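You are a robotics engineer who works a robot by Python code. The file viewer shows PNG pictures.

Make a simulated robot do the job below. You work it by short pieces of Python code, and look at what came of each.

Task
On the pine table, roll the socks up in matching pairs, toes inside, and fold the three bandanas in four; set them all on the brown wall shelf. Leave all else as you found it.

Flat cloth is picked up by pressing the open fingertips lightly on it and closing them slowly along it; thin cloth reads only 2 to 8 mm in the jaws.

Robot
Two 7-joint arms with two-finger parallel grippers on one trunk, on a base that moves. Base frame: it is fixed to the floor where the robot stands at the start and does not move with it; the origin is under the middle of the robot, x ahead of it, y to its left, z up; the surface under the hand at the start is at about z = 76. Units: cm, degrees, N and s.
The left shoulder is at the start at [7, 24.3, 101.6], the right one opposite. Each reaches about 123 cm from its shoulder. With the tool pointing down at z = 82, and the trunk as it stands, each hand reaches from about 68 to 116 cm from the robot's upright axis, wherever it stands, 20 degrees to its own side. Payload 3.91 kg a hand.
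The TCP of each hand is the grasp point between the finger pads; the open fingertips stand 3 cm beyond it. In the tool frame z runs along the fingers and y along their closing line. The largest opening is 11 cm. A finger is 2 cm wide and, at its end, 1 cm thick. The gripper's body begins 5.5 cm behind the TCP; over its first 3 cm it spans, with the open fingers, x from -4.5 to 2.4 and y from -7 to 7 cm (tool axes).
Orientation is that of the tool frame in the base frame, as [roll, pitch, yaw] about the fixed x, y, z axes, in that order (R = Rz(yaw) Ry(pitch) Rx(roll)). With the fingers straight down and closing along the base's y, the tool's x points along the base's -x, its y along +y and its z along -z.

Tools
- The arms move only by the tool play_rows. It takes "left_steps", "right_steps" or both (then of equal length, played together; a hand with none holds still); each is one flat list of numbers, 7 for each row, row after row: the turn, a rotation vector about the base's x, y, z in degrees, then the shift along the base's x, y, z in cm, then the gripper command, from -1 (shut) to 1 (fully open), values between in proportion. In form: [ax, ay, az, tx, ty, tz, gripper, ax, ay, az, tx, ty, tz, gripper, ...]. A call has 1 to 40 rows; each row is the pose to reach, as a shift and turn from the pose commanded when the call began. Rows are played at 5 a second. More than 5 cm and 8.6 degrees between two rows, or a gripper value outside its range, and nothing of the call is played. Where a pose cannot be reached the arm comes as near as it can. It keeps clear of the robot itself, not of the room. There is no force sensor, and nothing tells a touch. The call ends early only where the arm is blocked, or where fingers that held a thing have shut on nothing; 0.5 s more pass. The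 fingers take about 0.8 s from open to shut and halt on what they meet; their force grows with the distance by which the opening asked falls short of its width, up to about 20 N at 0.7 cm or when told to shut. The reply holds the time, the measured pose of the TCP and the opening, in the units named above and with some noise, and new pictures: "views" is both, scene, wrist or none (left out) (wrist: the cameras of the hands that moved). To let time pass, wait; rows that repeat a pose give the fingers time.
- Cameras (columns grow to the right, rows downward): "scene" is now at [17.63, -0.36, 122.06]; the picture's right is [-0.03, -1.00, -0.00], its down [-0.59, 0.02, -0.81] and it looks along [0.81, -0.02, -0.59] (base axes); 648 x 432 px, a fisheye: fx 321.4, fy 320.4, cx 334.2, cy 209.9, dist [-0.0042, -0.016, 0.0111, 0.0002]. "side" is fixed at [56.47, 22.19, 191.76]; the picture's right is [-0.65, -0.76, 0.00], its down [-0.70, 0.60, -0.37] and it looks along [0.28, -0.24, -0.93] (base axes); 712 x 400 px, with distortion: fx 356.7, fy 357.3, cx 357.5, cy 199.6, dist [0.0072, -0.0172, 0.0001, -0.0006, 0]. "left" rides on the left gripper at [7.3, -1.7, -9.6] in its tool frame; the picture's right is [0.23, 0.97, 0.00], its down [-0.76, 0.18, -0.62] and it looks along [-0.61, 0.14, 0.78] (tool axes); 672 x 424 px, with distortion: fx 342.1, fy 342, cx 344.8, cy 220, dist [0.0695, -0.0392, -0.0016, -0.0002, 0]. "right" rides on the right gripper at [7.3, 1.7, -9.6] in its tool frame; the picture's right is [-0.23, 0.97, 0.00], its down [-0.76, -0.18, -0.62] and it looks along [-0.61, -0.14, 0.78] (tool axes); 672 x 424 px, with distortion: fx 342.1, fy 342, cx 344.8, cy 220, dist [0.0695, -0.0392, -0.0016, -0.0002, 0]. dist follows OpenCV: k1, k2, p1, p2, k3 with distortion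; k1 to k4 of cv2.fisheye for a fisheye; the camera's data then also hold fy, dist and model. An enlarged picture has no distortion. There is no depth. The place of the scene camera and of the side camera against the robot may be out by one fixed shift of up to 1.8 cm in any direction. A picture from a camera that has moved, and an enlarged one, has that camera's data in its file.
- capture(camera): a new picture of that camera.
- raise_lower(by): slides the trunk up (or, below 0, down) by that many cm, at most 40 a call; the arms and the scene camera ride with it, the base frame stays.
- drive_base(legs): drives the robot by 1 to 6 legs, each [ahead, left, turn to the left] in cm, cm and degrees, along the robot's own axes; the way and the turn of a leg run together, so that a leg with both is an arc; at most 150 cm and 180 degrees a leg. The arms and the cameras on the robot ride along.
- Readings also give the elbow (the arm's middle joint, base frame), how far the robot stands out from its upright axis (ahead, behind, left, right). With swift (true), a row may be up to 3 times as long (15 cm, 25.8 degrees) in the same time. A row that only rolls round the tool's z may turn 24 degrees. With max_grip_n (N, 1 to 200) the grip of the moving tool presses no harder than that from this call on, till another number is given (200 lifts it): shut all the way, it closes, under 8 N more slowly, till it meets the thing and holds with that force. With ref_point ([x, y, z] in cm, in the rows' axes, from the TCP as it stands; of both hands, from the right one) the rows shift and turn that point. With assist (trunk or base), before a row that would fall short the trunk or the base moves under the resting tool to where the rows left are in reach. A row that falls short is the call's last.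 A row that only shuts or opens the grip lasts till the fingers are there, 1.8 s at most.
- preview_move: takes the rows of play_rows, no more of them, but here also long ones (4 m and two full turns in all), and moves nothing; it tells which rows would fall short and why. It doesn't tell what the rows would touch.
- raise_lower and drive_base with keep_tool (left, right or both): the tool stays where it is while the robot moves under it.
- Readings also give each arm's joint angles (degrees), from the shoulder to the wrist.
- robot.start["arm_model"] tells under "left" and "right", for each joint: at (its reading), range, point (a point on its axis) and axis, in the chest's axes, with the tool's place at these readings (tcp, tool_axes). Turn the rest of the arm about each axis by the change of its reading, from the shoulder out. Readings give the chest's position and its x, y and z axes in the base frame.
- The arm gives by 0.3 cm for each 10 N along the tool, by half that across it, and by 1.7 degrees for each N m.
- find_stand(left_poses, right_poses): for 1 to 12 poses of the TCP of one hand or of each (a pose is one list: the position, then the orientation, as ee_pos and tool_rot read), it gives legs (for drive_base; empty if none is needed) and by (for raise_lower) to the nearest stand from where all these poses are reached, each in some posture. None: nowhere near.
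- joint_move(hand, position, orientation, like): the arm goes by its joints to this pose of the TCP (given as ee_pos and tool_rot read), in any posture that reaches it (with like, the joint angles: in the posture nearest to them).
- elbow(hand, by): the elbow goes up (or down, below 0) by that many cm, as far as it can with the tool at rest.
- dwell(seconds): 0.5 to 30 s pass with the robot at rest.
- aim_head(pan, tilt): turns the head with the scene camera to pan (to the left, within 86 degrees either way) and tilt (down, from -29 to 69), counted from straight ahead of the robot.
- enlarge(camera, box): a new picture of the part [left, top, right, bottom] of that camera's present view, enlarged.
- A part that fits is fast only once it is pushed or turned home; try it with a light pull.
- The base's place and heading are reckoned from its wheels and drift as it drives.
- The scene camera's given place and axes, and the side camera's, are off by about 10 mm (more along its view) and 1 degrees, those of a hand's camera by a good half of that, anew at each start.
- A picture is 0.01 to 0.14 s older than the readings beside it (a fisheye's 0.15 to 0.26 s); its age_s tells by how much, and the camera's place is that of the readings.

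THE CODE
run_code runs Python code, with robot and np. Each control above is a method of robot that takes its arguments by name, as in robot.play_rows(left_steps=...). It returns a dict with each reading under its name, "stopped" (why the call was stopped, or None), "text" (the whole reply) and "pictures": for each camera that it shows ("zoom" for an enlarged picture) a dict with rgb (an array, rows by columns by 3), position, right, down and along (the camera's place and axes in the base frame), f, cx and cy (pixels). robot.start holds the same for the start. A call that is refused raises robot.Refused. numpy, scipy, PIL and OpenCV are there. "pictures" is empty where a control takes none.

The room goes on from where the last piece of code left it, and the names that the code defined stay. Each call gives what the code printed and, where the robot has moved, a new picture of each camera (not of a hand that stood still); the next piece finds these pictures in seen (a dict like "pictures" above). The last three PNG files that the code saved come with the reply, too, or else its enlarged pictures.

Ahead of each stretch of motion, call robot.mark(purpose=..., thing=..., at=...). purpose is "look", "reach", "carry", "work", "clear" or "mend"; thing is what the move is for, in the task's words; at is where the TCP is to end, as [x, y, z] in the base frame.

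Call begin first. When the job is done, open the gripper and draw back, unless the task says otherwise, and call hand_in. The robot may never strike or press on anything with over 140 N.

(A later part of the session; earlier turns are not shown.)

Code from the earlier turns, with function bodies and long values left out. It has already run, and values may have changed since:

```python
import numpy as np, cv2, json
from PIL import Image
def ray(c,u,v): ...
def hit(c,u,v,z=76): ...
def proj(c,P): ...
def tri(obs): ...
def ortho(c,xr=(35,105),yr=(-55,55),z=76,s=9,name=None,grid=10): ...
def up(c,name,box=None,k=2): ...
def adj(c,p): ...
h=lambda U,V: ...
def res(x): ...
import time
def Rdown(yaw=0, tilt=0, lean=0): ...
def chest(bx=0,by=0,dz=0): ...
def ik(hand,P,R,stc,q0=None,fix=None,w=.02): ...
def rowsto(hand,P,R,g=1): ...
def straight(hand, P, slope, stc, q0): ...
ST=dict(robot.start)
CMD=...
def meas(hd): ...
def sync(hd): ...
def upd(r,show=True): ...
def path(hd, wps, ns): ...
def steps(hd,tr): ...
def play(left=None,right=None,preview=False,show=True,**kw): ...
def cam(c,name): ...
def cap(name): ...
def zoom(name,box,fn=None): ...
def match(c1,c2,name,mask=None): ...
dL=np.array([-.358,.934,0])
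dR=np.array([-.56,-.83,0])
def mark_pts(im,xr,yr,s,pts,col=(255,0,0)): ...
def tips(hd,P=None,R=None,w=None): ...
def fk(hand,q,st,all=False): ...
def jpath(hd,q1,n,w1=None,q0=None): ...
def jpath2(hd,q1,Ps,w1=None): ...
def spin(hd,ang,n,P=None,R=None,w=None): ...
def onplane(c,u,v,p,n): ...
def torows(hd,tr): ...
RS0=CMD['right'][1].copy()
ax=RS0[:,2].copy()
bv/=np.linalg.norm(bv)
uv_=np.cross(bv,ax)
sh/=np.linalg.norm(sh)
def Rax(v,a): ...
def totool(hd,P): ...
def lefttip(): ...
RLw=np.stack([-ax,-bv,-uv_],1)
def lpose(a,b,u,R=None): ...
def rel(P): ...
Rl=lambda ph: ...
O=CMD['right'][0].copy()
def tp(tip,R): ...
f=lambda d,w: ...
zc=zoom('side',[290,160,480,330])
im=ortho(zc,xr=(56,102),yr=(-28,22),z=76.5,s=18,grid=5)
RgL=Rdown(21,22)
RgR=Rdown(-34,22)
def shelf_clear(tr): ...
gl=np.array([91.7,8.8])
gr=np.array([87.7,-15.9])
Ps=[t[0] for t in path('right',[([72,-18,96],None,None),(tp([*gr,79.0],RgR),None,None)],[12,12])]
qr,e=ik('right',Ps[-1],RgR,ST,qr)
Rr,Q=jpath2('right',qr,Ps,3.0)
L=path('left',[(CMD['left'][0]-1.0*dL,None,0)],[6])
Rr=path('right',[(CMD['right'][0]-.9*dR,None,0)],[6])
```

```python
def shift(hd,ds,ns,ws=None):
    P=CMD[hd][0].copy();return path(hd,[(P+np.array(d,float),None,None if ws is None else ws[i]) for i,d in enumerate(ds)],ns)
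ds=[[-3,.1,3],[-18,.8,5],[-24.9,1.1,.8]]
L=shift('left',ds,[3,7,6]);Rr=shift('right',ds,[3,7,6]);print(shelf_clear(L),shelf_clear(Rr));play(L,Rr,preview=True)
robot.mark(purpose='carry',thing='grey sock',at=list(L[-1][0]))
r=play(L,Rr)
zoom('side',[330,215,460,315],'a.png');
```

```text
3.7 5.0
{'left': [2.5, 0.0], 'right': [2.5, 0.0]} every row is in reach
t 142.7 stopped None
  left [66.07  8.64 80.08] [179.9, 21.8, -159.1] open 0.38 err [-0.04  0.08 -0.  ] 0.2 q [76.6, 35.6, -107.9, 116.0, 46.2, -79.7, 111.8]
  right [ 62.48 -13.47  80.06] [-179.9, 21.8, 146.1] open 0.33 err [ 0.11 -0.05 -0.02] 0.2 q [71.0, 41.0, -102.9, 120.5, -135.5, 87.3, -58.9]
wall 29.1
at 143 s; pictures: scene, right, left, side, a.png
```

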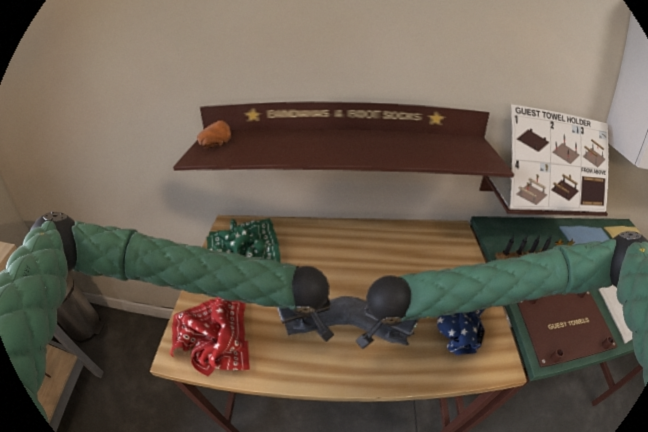

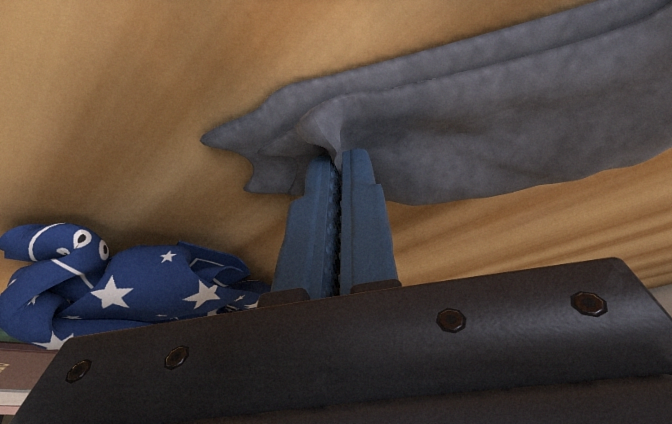

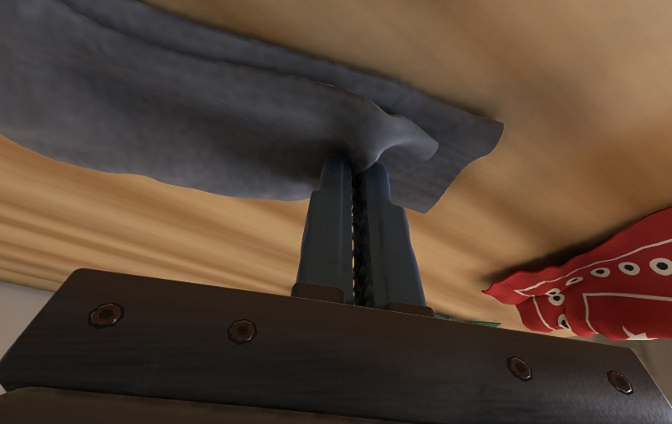

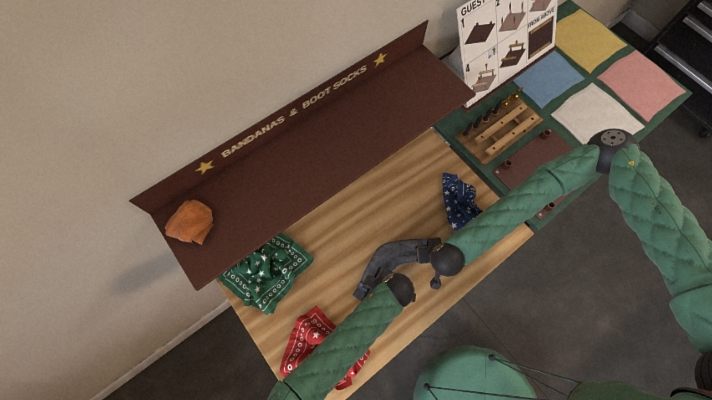

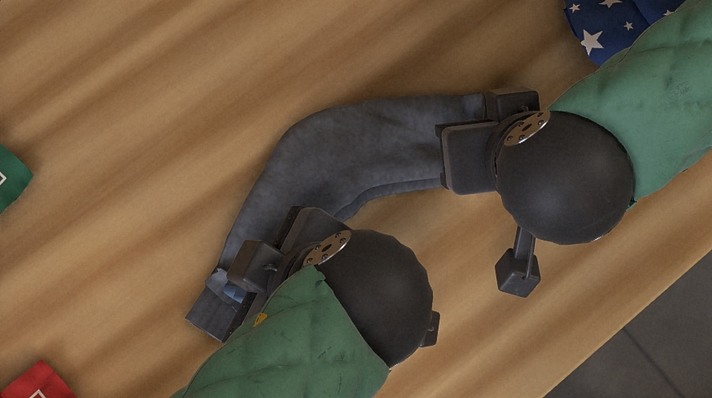

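```python
pc=np.array([66.85,9.9])
Rv=Rdown(21,0,-3.5)
L=path('left',[(tp([66.8,9.9,77.6],RgL),RgL,2.6),([*pc,81.6],Rdown(21,6,-3.5),4.2),([*pc,79.25],Rv,4.2),(None,None,4.2)],[3,3,4,1])
P=CMD['right'][0]
Rr=path('right',[(P+1.3*dR+[0,0,-.1],None,3.2),(P+1.5*dR+[-1,-1,6],None,4)],[4,7])
play(L,Rr,preview=True)
robot.mark(purpose='reach',thing='cuffs of the grey socks',at=[*pc,79.25])
r=play(L,Rr)
zoom('left',[200,30,520,270],'a.png');
```

```text
{'left': [0.8, 5.5], 'right': [1.3, 0.0]} every row is in reach
t 145.5 stopped None
  left [66.86 10.01 79.47] [-176.7, 0.2, -158.9] open 4.25 err [0.01 0.11 0.22] 0.3 q [75.2, 39.5, -102.8, 109.8, 69.9, -70.1, 95.8]
  right [ 60.62 -15.66  86.04] [179.8, 21.9, 146.0] open 4.02 err [ 0.09  0.01 -0.04] 0.2 q [74.2, 45.2, -100.9, 126.8, -132.2, 90.3, -59.4]
wall 18.1
at 146 s; pictures: scene, right, left, side, a.png
```

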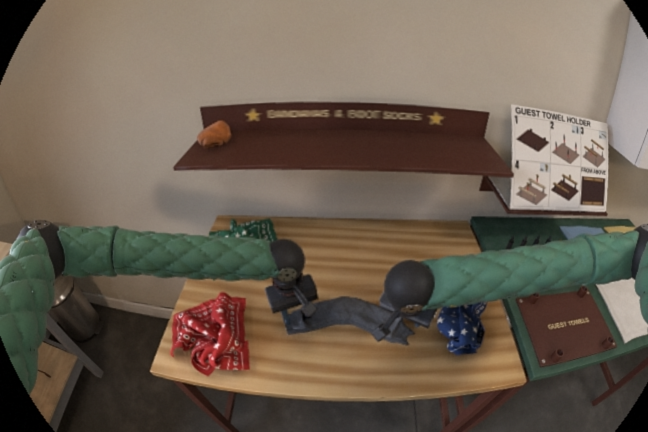

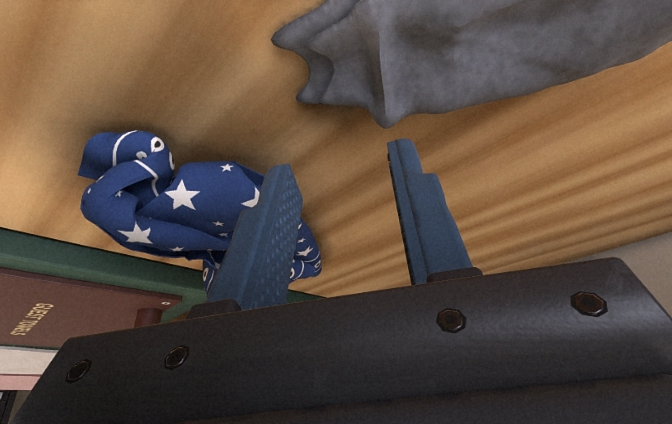

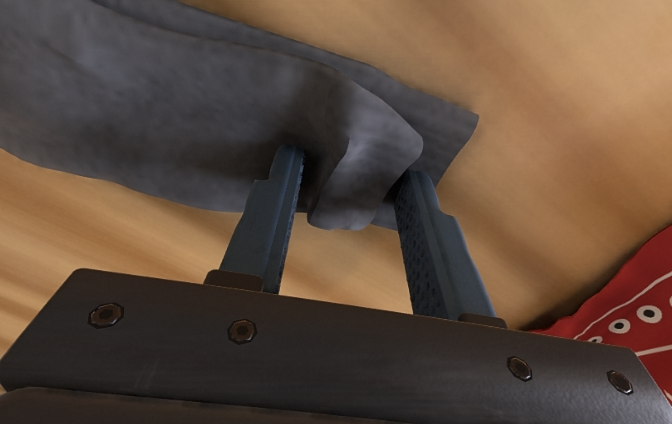

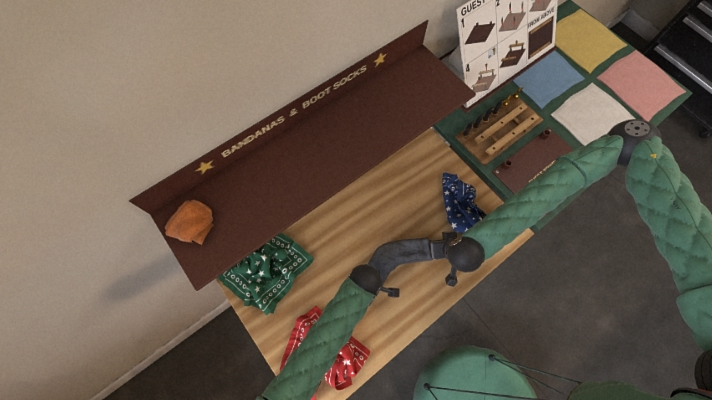

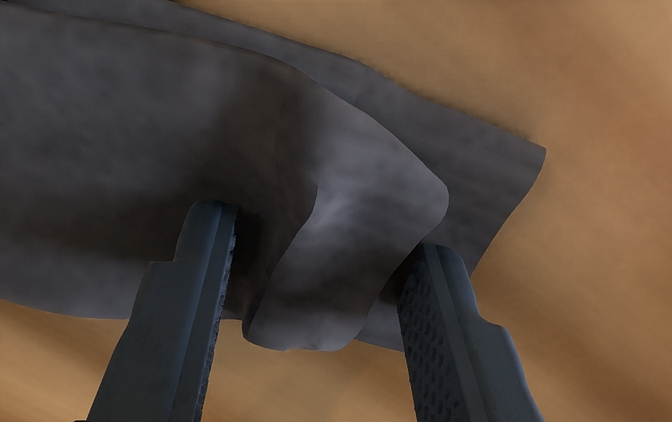

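```python
robot.mark(purpose='work',thing='cuffs of the grey socks',at=list(CMD['left'][0]-.9*dL))
L=path('left',[(CMD['left'][0]-.9*dL+[0,0,.1],None,0)],[7]);r=play(L,max_grip_n=15)
zoom('left',[200,30,520,270],'a.png')
qs,c=straight('right',np.array([64,0,96.]),20,ST,np.array([80,50,-110,120,-126,0,-162.]))
Ps=[t[0] for t in path('right',[([61,-14,92],None,None),([64,0,96],None,None)],[8,16])]
Rr,Q=jpath2('right',qs,Ps,8);print(Q[::4].round(0),Rr[-1][1].round(2))
def setframe(P,R):
    global O,RS0,ax,bv,uv_,sh,RLw
    O=np.array(P,float).copy();RS0=R.copy();ax=R[:,2].copy()
    bv=np.cross(ax,[0,0,1]);bv/=np.linalg.norm(bv);uv_=np.cross(bv,ax);sh=np.array([ax[0],ax[1],0]);sh/=np.linalg.norm(sh)
    RLw=np.stack([-ax,-bv,-uv_],1)
setframe(Rr[-1][0],Rr[-1][1]);yawS=np.degrees(np.arctan2(ax[1],ax[0]));print(yawS)
RL=Rax(bv,20)@Rdown(yawS-24)
PL=tp(O+10*sh+[0,0,24.5],RL)
L=path('left',[([67.5,10,86],Rdown(21),0),([68,15,108],Rax(bv,5)@Rdown(35),0),(PL,RL,0)],[4,9,11])
play(L,Rr,preview=True);print(PL)
```

```text
t 147.6 stopped None
  left [67.14  9.17 79.46] [-176.6, 0.1, -159.0] open 0.65 err [-0.03  0.11  0.11] 0.1 q [75.0, 38.6, -102.5, 109.2, 70.1, -70.2, 95.9]
  right [ 60.63 -15.66  86.03] [179.8, 21.9, 146.0] open 4.02 err [ 0.1   0.01 -0.05] 0.2 q [74.2, 45.2, -100.9, 126.9, -132.3, 90.3, -59.3]
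wall 18.6
[[  75.   46. -101.  128. -132.   89.  -61.]
 [  79.   50. -102.  131. -131.   77.  -74.]
 [  83.   54. -105.  132. -130.   60.  -94.]
 [  84.   55. -107.  131. -129.   40. -116.]
 [  85.   53. -109.  127. -127.   21. -138.]
 [  84.   49. -111.  123. -126.    6. -155.]] [[-0.08 -0.98  0.2 ]
 [-0.33  0.22  0.92]
 [-0.94  0.   -0.34]]
77.48633991382239
{'left': [2.8, 2.2], 'right': [1.2, 6.7]} every row is in reach
[ 65.94440475   8.76075805 123.31907786]
at 148 s; pictures: scene, left, side, a.png
```

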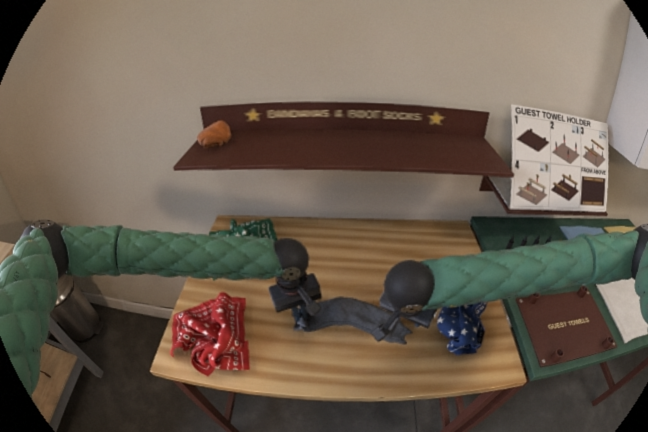

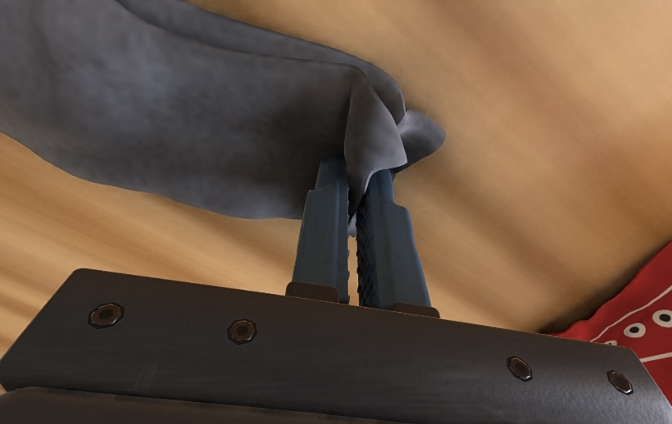

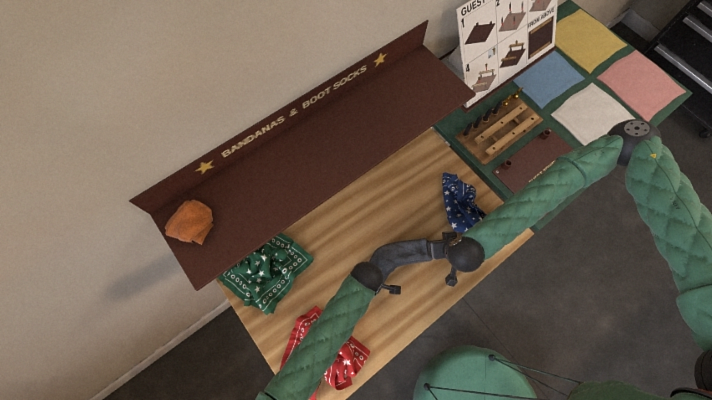

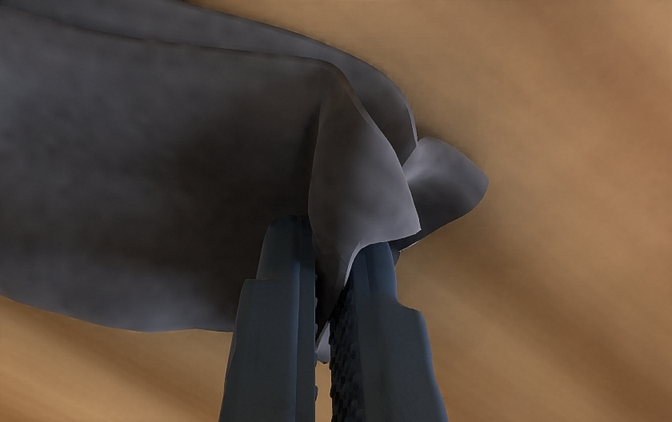

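```python
robot.mark(purpose='carry',thing='grey socks',at=list(PL))
r=play(L,Rr)
time.sleep(1.0)
zs=zoom('scene',[245,140,415,310],'a.png')
rc=cap('right');up(rc,'b.png',k=1.5)
```

```text
t 153.5 stopped None
  left [ 65.88   8.69 123.4 ] [171.6, 18.2, -128.0] open 0.62 err [-0.06 -0.07  0.08] 0.1 q [115.6, 33.0, -101.8, 115.1, 101.9, -101.7, 131.8]
  right [ 6.409e+01 -4.000e-02  9.597e+01] [179.4, 70.1, -103.2] open 8.01 err [ 0.09 -0.04 -0.03] 0.1 q [84.0, 47.8, -111.6, 121.2, -131.6, 0.0, -156.5]
wall 55.2
at 154 s; pictures: scene, right, left, side, a.png, b.png
```

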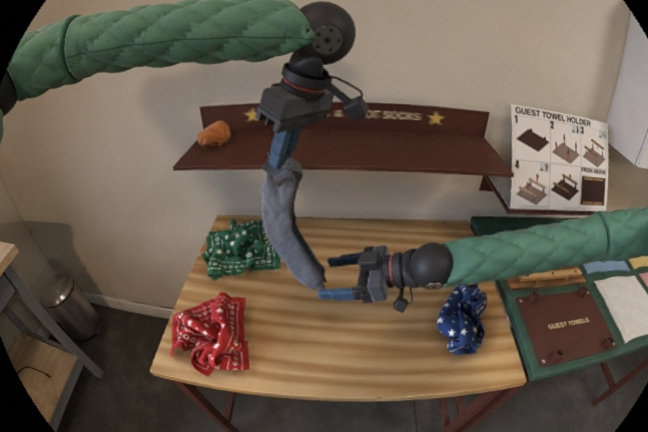

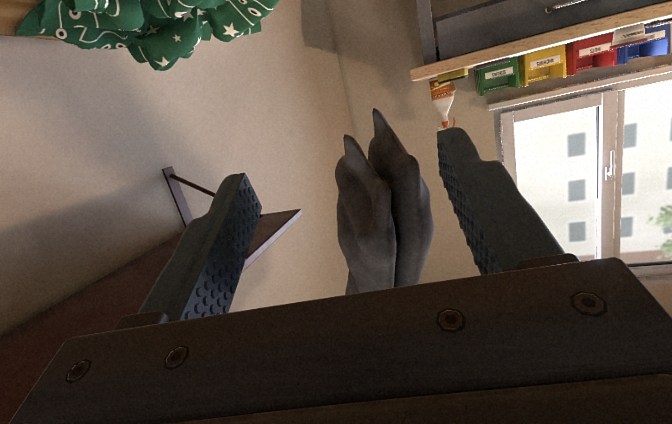

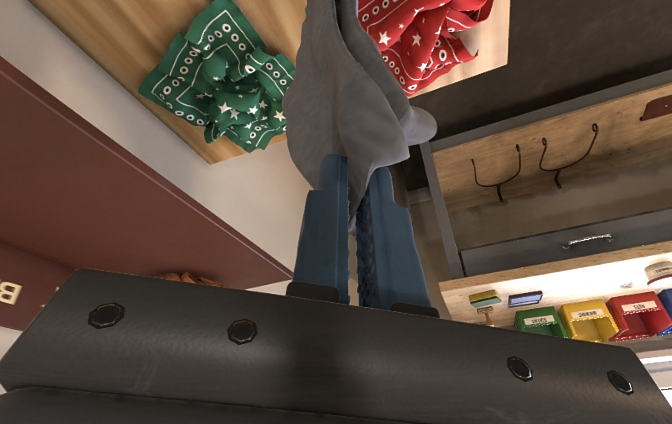

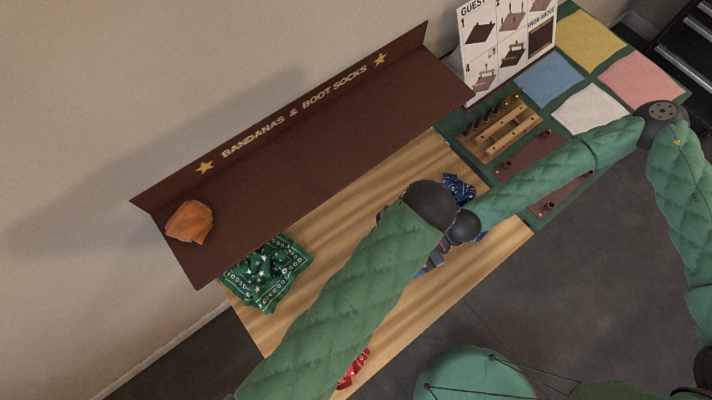

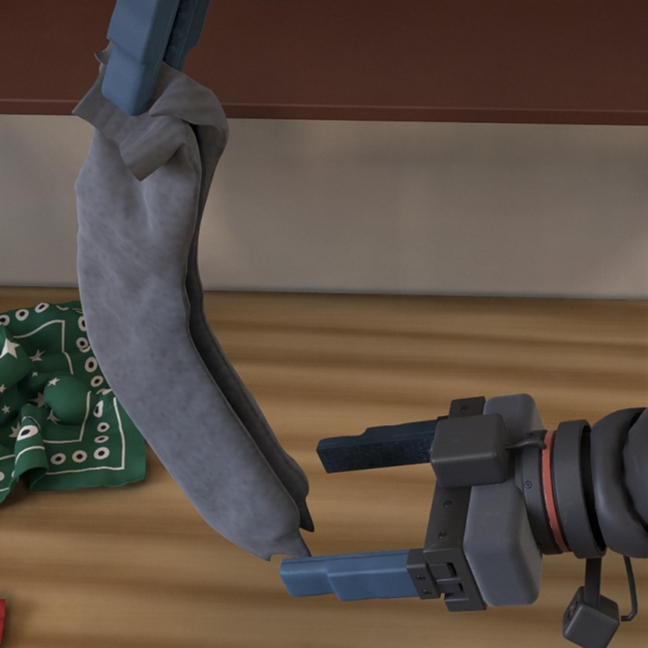

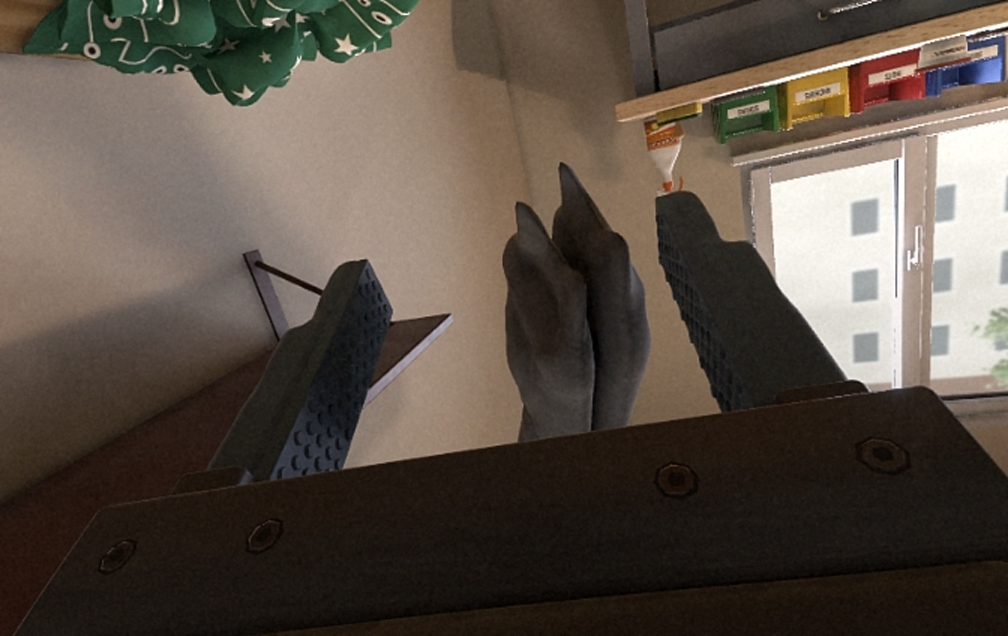

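```python
zr=zoom('right',[290,80,490,240],'b.png');zs=zoom('scene',[285,235,365,315],'a.png')
for nm,uv in dict(Bout=(563,163),Aout=(520,203),Bin=(608,232),Ain=(578,272)).items():
    o,d=ray(rc,uv[0]/1.5,uv[1]/1.5);pts=[o+d*t for t in(13,15,17)]
    print(nm,[rel(p).tolist() for p in pts],proj(zs,pts).round(0).tolist())
print(rel(lefttip()))
```

```text
Bout [[2.3, -1.7, -2.2], [4.2, -1.7, -1.5], [6.0, -1.7, -0.8]] [[352.0, 438.0], [279.0, 424.0], [207.0, 411.0]]
Aout [[2.0, -0.5, -1.6], [3.8, -0.3, -0.8], [5.6, -0.1, 0.0]] [[365.0, 387.0], [295.0, 366.0], [225.0, 346.0]]
Bin [[1.5, -2.4, -0.6], [3.3, -2.5, 0.4], [5.0, -2.7, 1.3]] [[352.0, 417.0], [277.0, 400.0], [202.0, 383.0]]
Ain [[1.1, -1.5, 0.1], [2.8, -1.5, 1.2], [4.5, -1.5, 2.3]] [[364.0, 371.0], [291.0, 347.0], [218.0, 323.0]]
[ 1.   0.  26.4]
at 154 s; pictures: b.png, a.png
```

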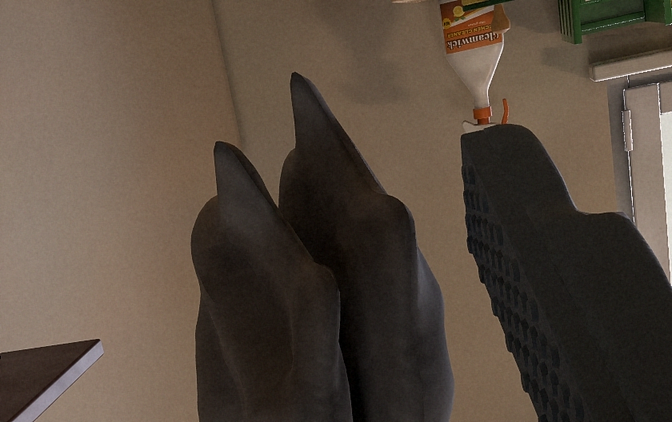

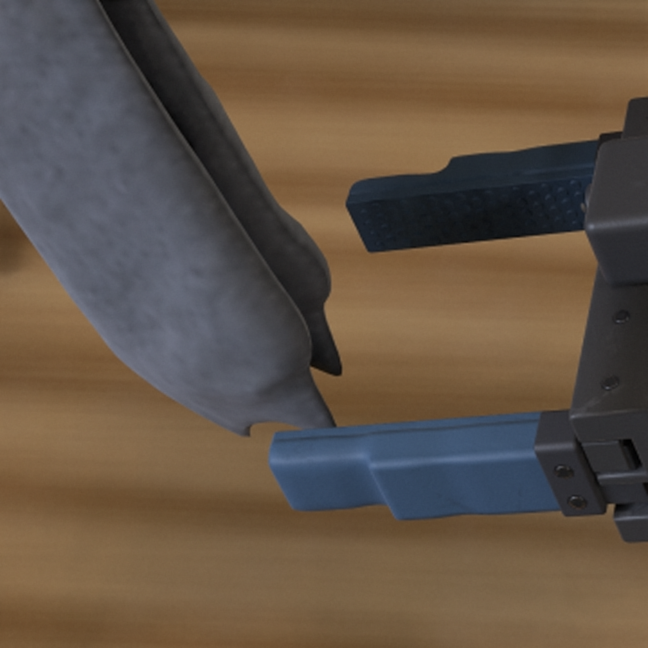

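```python
for nm,uv in dict(outtip=(248,435),notch=(268,421),insh=(310,345),outsh=(120,355),intop=(100,0),outtop=(0,195)).items():
    print(nm,rel(onplane(zs,*uv,O-1.6*bv,bv)))
P=CMD['left'][0]-2.0*uv_-3.0*ax+1.0*bv
robot.mark(purpose='reach',thing='toes of the grey socks',at=list(O))
L=path('left',[(P,None,0),(None,None,0)],[6,5])
Rr=path('right',[(None,None,6),(None,None,0)],[6,5])
r=play(L,Rr,max_grip_n=15)
zs=zoom('scene',[255,150,425,320],'a.png')
up(cap('right'),'b.png',k=1.5)
```

```text
outtip [ 5.3 -1.6 -1.9]
notch [ 4.5 -1.6 -1.4]
insh [ 2.2 -1.6  1.3]
outsh [ 7.7 -1.6  1.5]
intop [ 3.  -1.6 13.2]
outtop [ 8.5 -1.6  7.6]
t 163.4 stopped None
  left [ 66.15   5.1  122.53] [171.6, 18.2, -128.0] open 0.62 err [-0.01 -0.02  0.06] 0.1 q [114.4, 29.1, -101.3, 113.3, 102.0, -101.2, 133.9]
  right [ 6.408e+01 -4.000e-02  9.599e+01] [179.3, 70.1, -103.2] open 0.44 err [ 0.08 -0.04 -0.01] 0.1 q [84.3, 47.8, -112.0, 121.2, -131.6, -0.2, -156.4]
wall 79.6
at 163 s; pictures: scene, right, left, side, a.png, b.png
```

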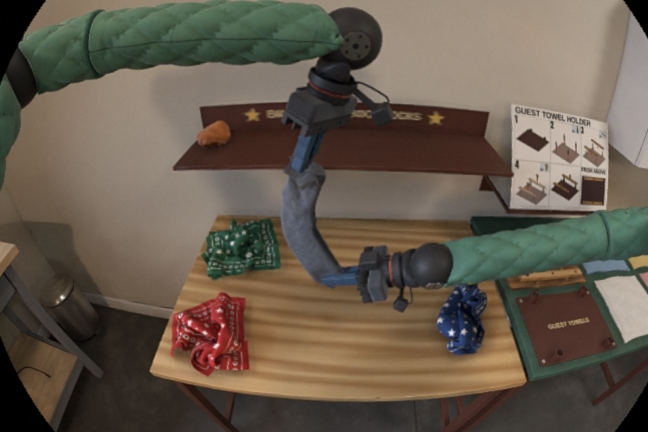

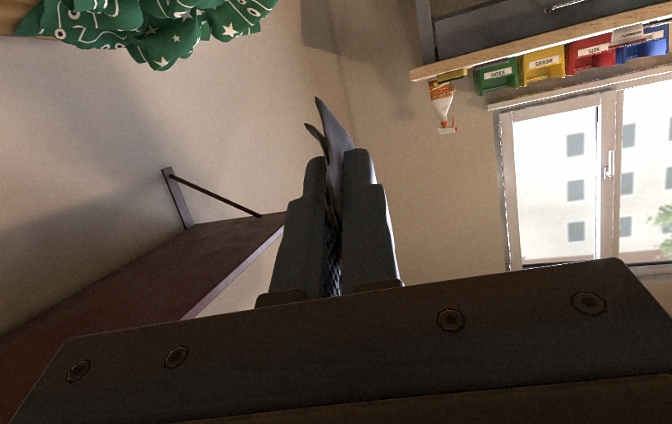

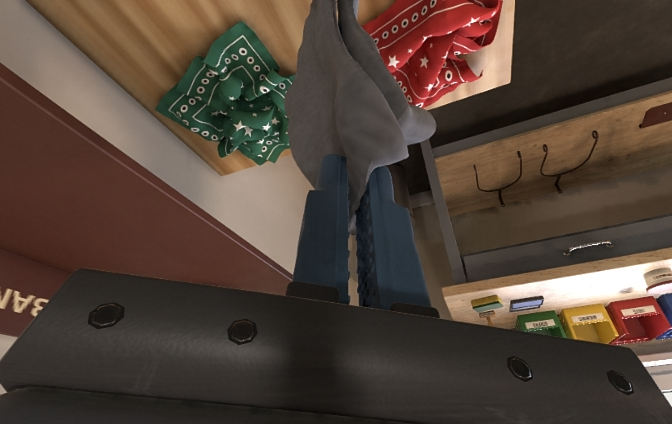

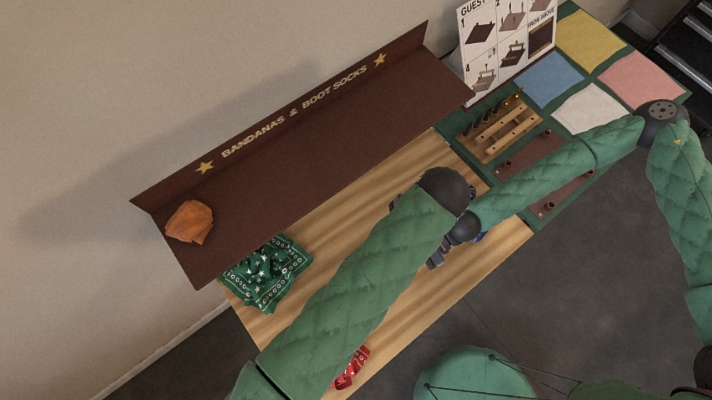

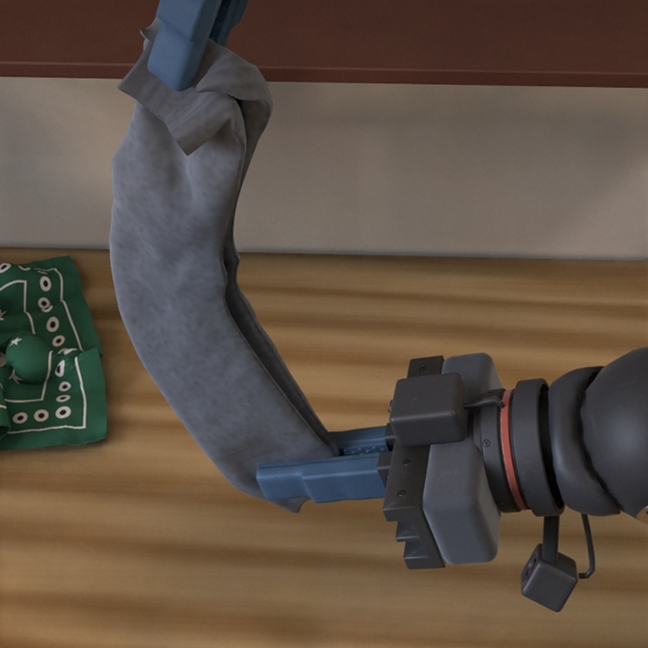

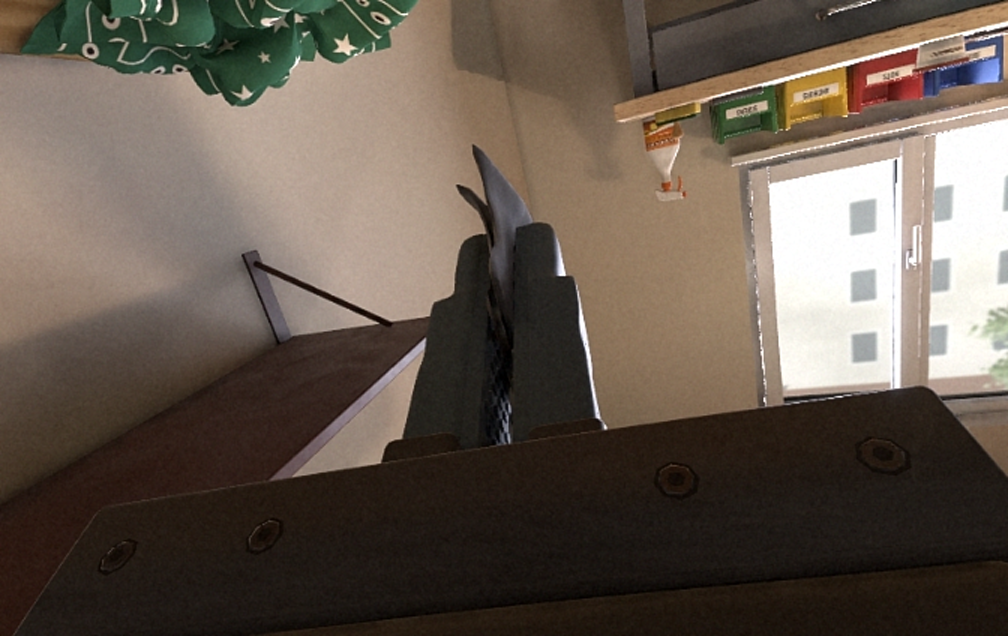

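```python
RLs=Rax(bv,14)@RLw
L=path('left',[(lpose(-3,.8,26.5,RLs),RLs,0),(lpose(-3.8,1.3,25.0,RLs),RLs,0),(lpose(-4,1.8,22.2,RLs),RLs,0)],[5,5,5])
Rr=[tuple(CMD['right'])]*5+spin('right',180,10)
play(L,Rr,preview=True)
robot.mark(purpose='work',thing='grey socks',at=list(O))
r=play(L,Rr);TH=180
zs=zoom('scene',[255,160,415,320],'a.png')
```

```text
{'left': [0.7, 7.0], 'right': [0.0, 18.0]} every row is in reach
t 167.0 stopped None
  left [ 66.61   3.68 121.21] [-179.8, -5.9, -102.6] open 0.62 err [-0.05  0.02 -0.  ] 0.2 q [109.1, 36.4, -96.3, 113.7, 108.0, -83.0, 153.6]
  right [ 6.405e+01 -9.000e-02  9.604e+01] [-179.0, -70.2, 76.5] open 0.45 err [ 0.05 -0.09  0.04] 0.2 q [97.5, 42.5, -128.3, 121.3, -88.3, -11.7, -14.1]
wall 44.5
at 167 s; pictures: scene, right, left, side, a.png
```

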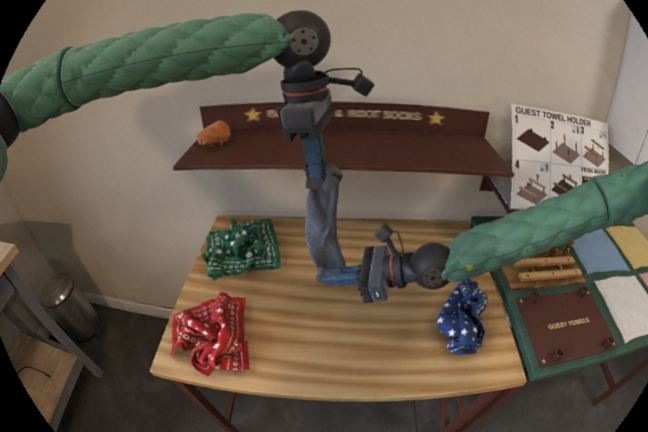

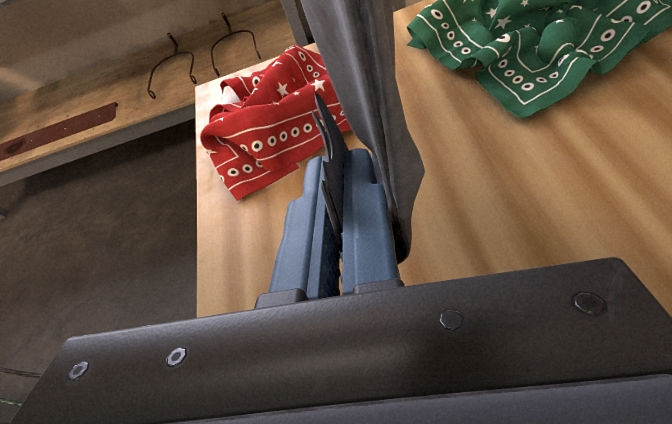

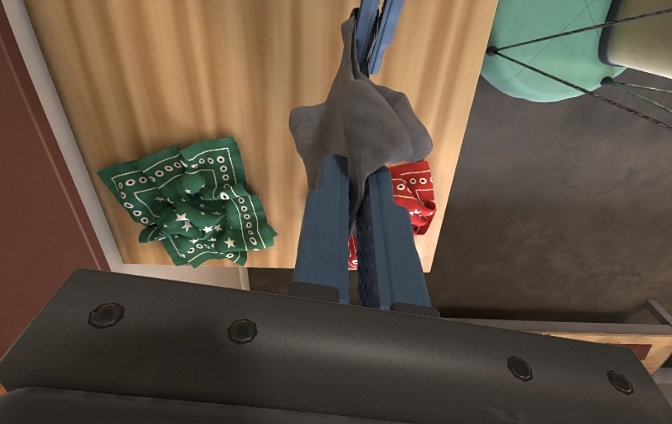

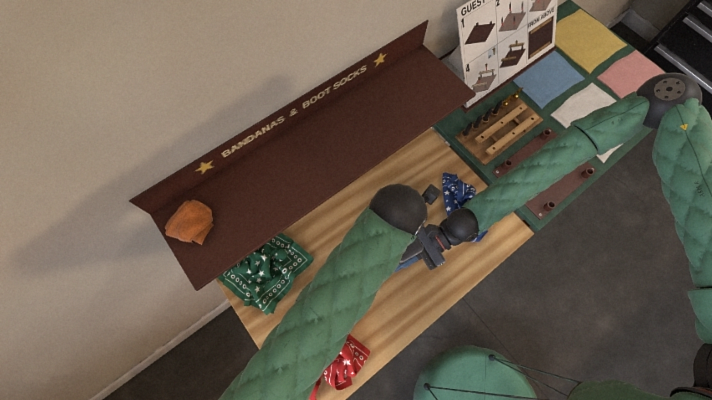

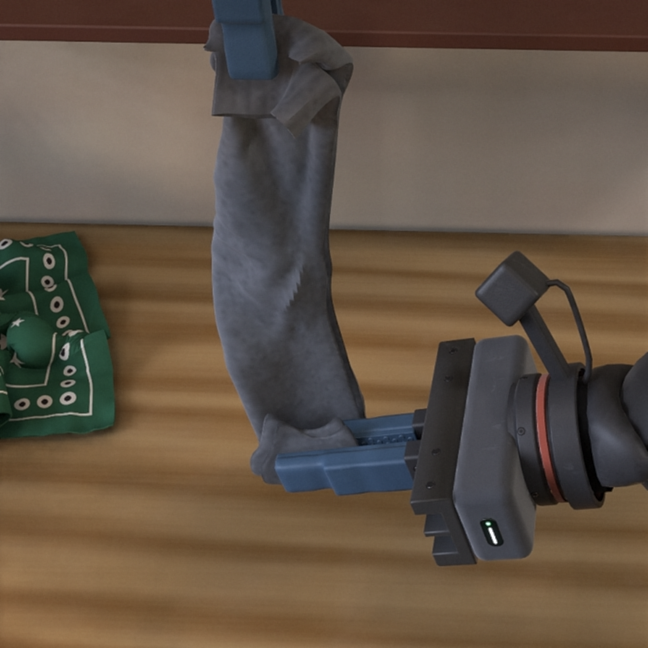

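```python
RLs=Rax(bv,10)@RLw
L=path('left',[(lpose(-2.2,2.0,16.4,RLs),RLs,0)],[10])
Rr=spin('right',180,10)
play(L,Rr,preview=True)
r=play(L,Rr);TH=360
zs=zoom('scene',[265,180,405,320],'a.png')
```

```text
{'left': [0.8, 0.4], 'right': [0.0, 18.0]} every row is in reach
t 169.8 stopped None
  left [ 66.84   3.6  115.15] [-179.9, -10.0, -102.6] open 0.62 err [0.01 0.07 0.03] 0.1 q [103.9, 37.8, -97.3, 115.0, 104.4, -77.4, 153.1]
  right [ 6.413e+01 -2.000e-02  9.609e+01] [178.7, 70.1, -103.7] open 0.43 err [ 0.13 -0.02  0.09] 0.2 q [99.5, 41.2, -130.9, 121.1, -87.9, -13.7, 166.7]
wall 42.7
at 170 s; pictures: scene, right, left, side, a.png
```

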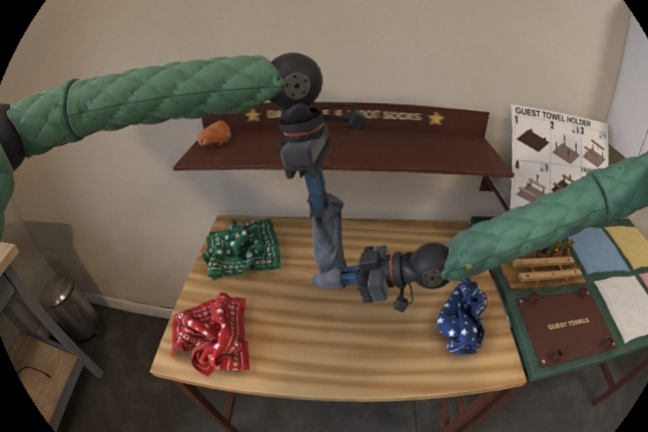

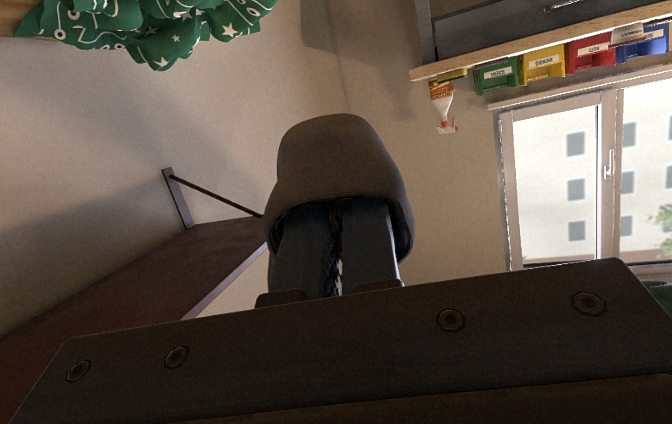

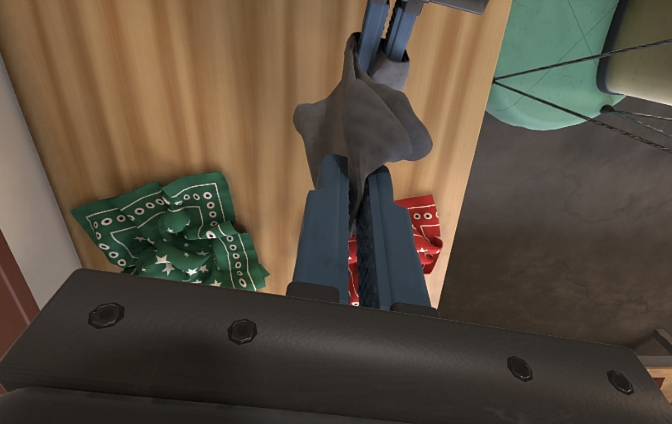

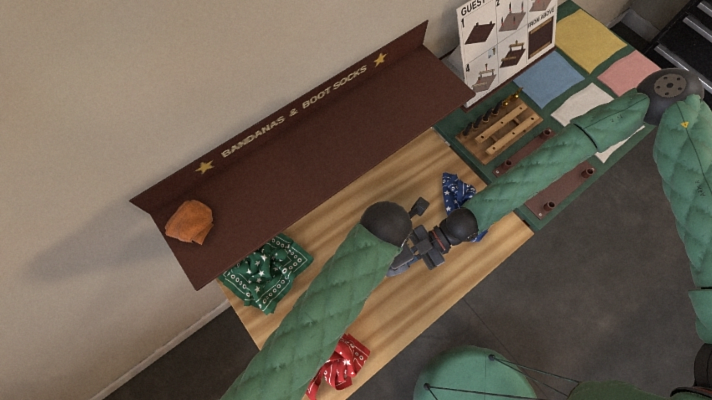

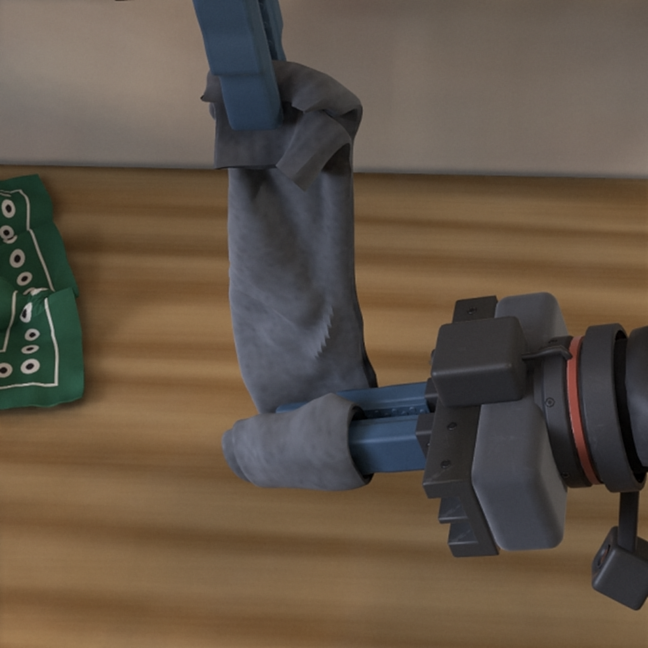

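```python
L=path('left',[(lpose(2.0,2.2,14.6,RLw),RLw,0),(lpose(3.8,2.3,9.3,RLw),RLw,0)],[4,8])
Rr=spin('right',180,12)
play(L,Rr,preview=True)
r=play(L,Rr);TH=540
zs=zoom('scene',[265,195,395,325],'a.png')
```

```text
{'left': [1.6, 2.5], 'right': [0.0, 15.0]} every row is in reach
t 175.0 stopped None
  left [ 67.94   7.05 106.28] [179.8, -20.0, -102.2] open 0.62 err [ 0.01 -0.04  0.02] 0.3 q [95.2, 43.9, -98.3, 115.1, 102.2, -67.2, 145.8]
  right [64.12  0.12 96.06] [-179.4, -70.1, 77.3] open 0.43 err [0.12 0.12 0.06] 0.5 q [90.0, 45.8, -118.9, 121.0, 85.0, 4.8, 169.1]
wall 85.9
at 175 s; pictures: scene, right, left, side, a.png
```

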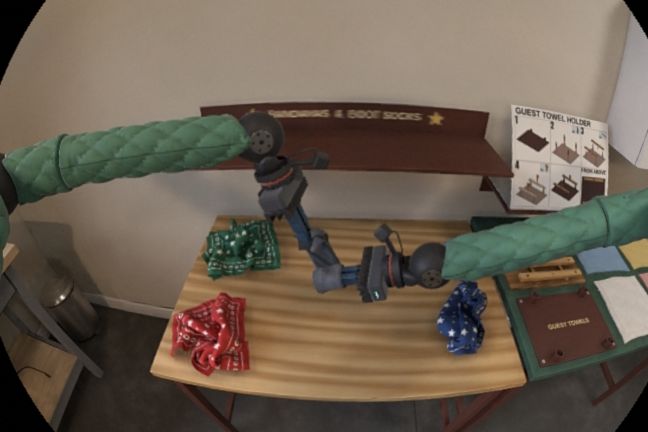

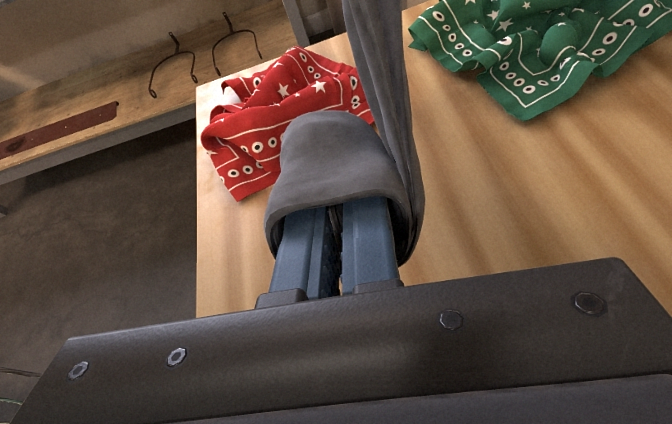

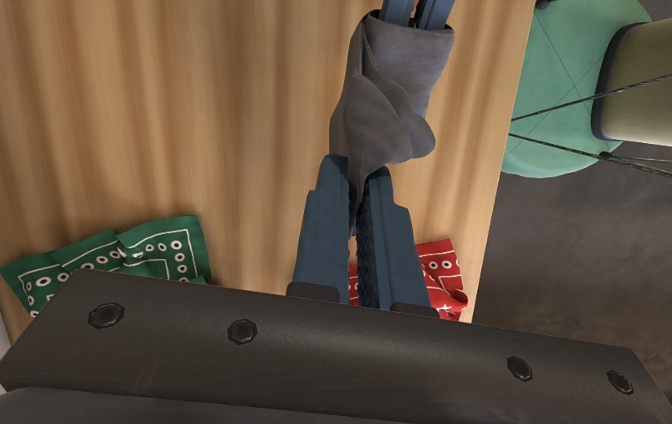

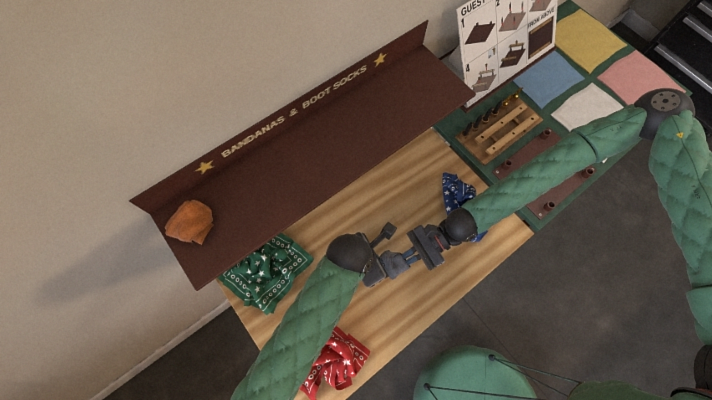

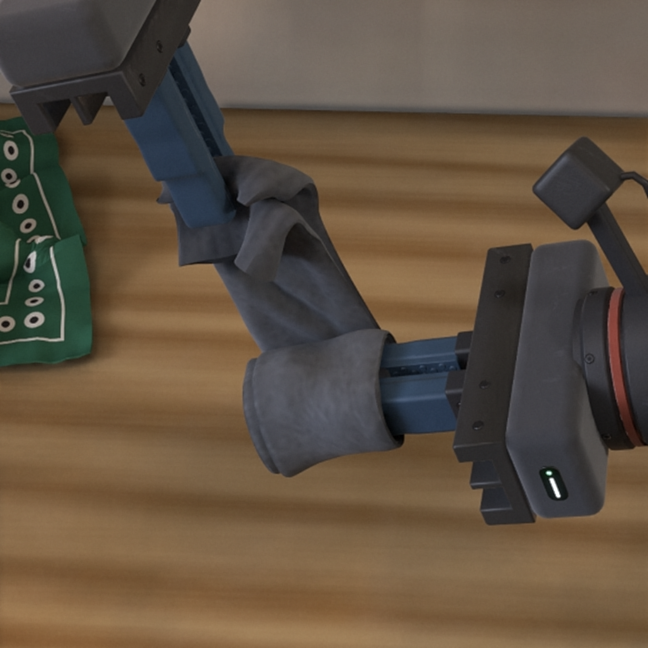

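```python
Rl=lambda ph:Rax(ax,ph)@RLw
Rst=Rax(bv,-25)@RLw
wps=[(lpose(3.4,-1.8,8.6),RLw,0),(lpose(3.1,-5.2,5.4,Rl(-6)),Rl(-6),0),(lpose(2.9,-6.4,.2,Rl(-14)),Rl(-14),0)]
L=path('left',wps,[3,3,4]);play(L,preview=True);r=play(L)
zl=zoom('left',[100,0,500,300],'b.png')
up(cap('right'),'c.png',k=1.5)
```

```text
{'left': [1.8, 2.0]} every row is in reach
t 180.1 stopped None
  left [58.19  5.33 98.39] [-165.1, -20.2, -102.2] open 0.7 err [0.33 0.09 0.46] 1.1 q [89.8, 46.8, -103.8, 132.0, 69.4, -56.9, 170.6]
  right [63.76  0.15 95.79] [-179.5, -69.8, 77.7] open 0.43 err [-0.24  0.15 -0.21] 0.8 q [90.1, 45.7, -119.4, 121.1, 84.5, 4.8, 169.3]
wall 53.3
at 180 s; pictures: scene, right, left, side, b.png, c.png
```

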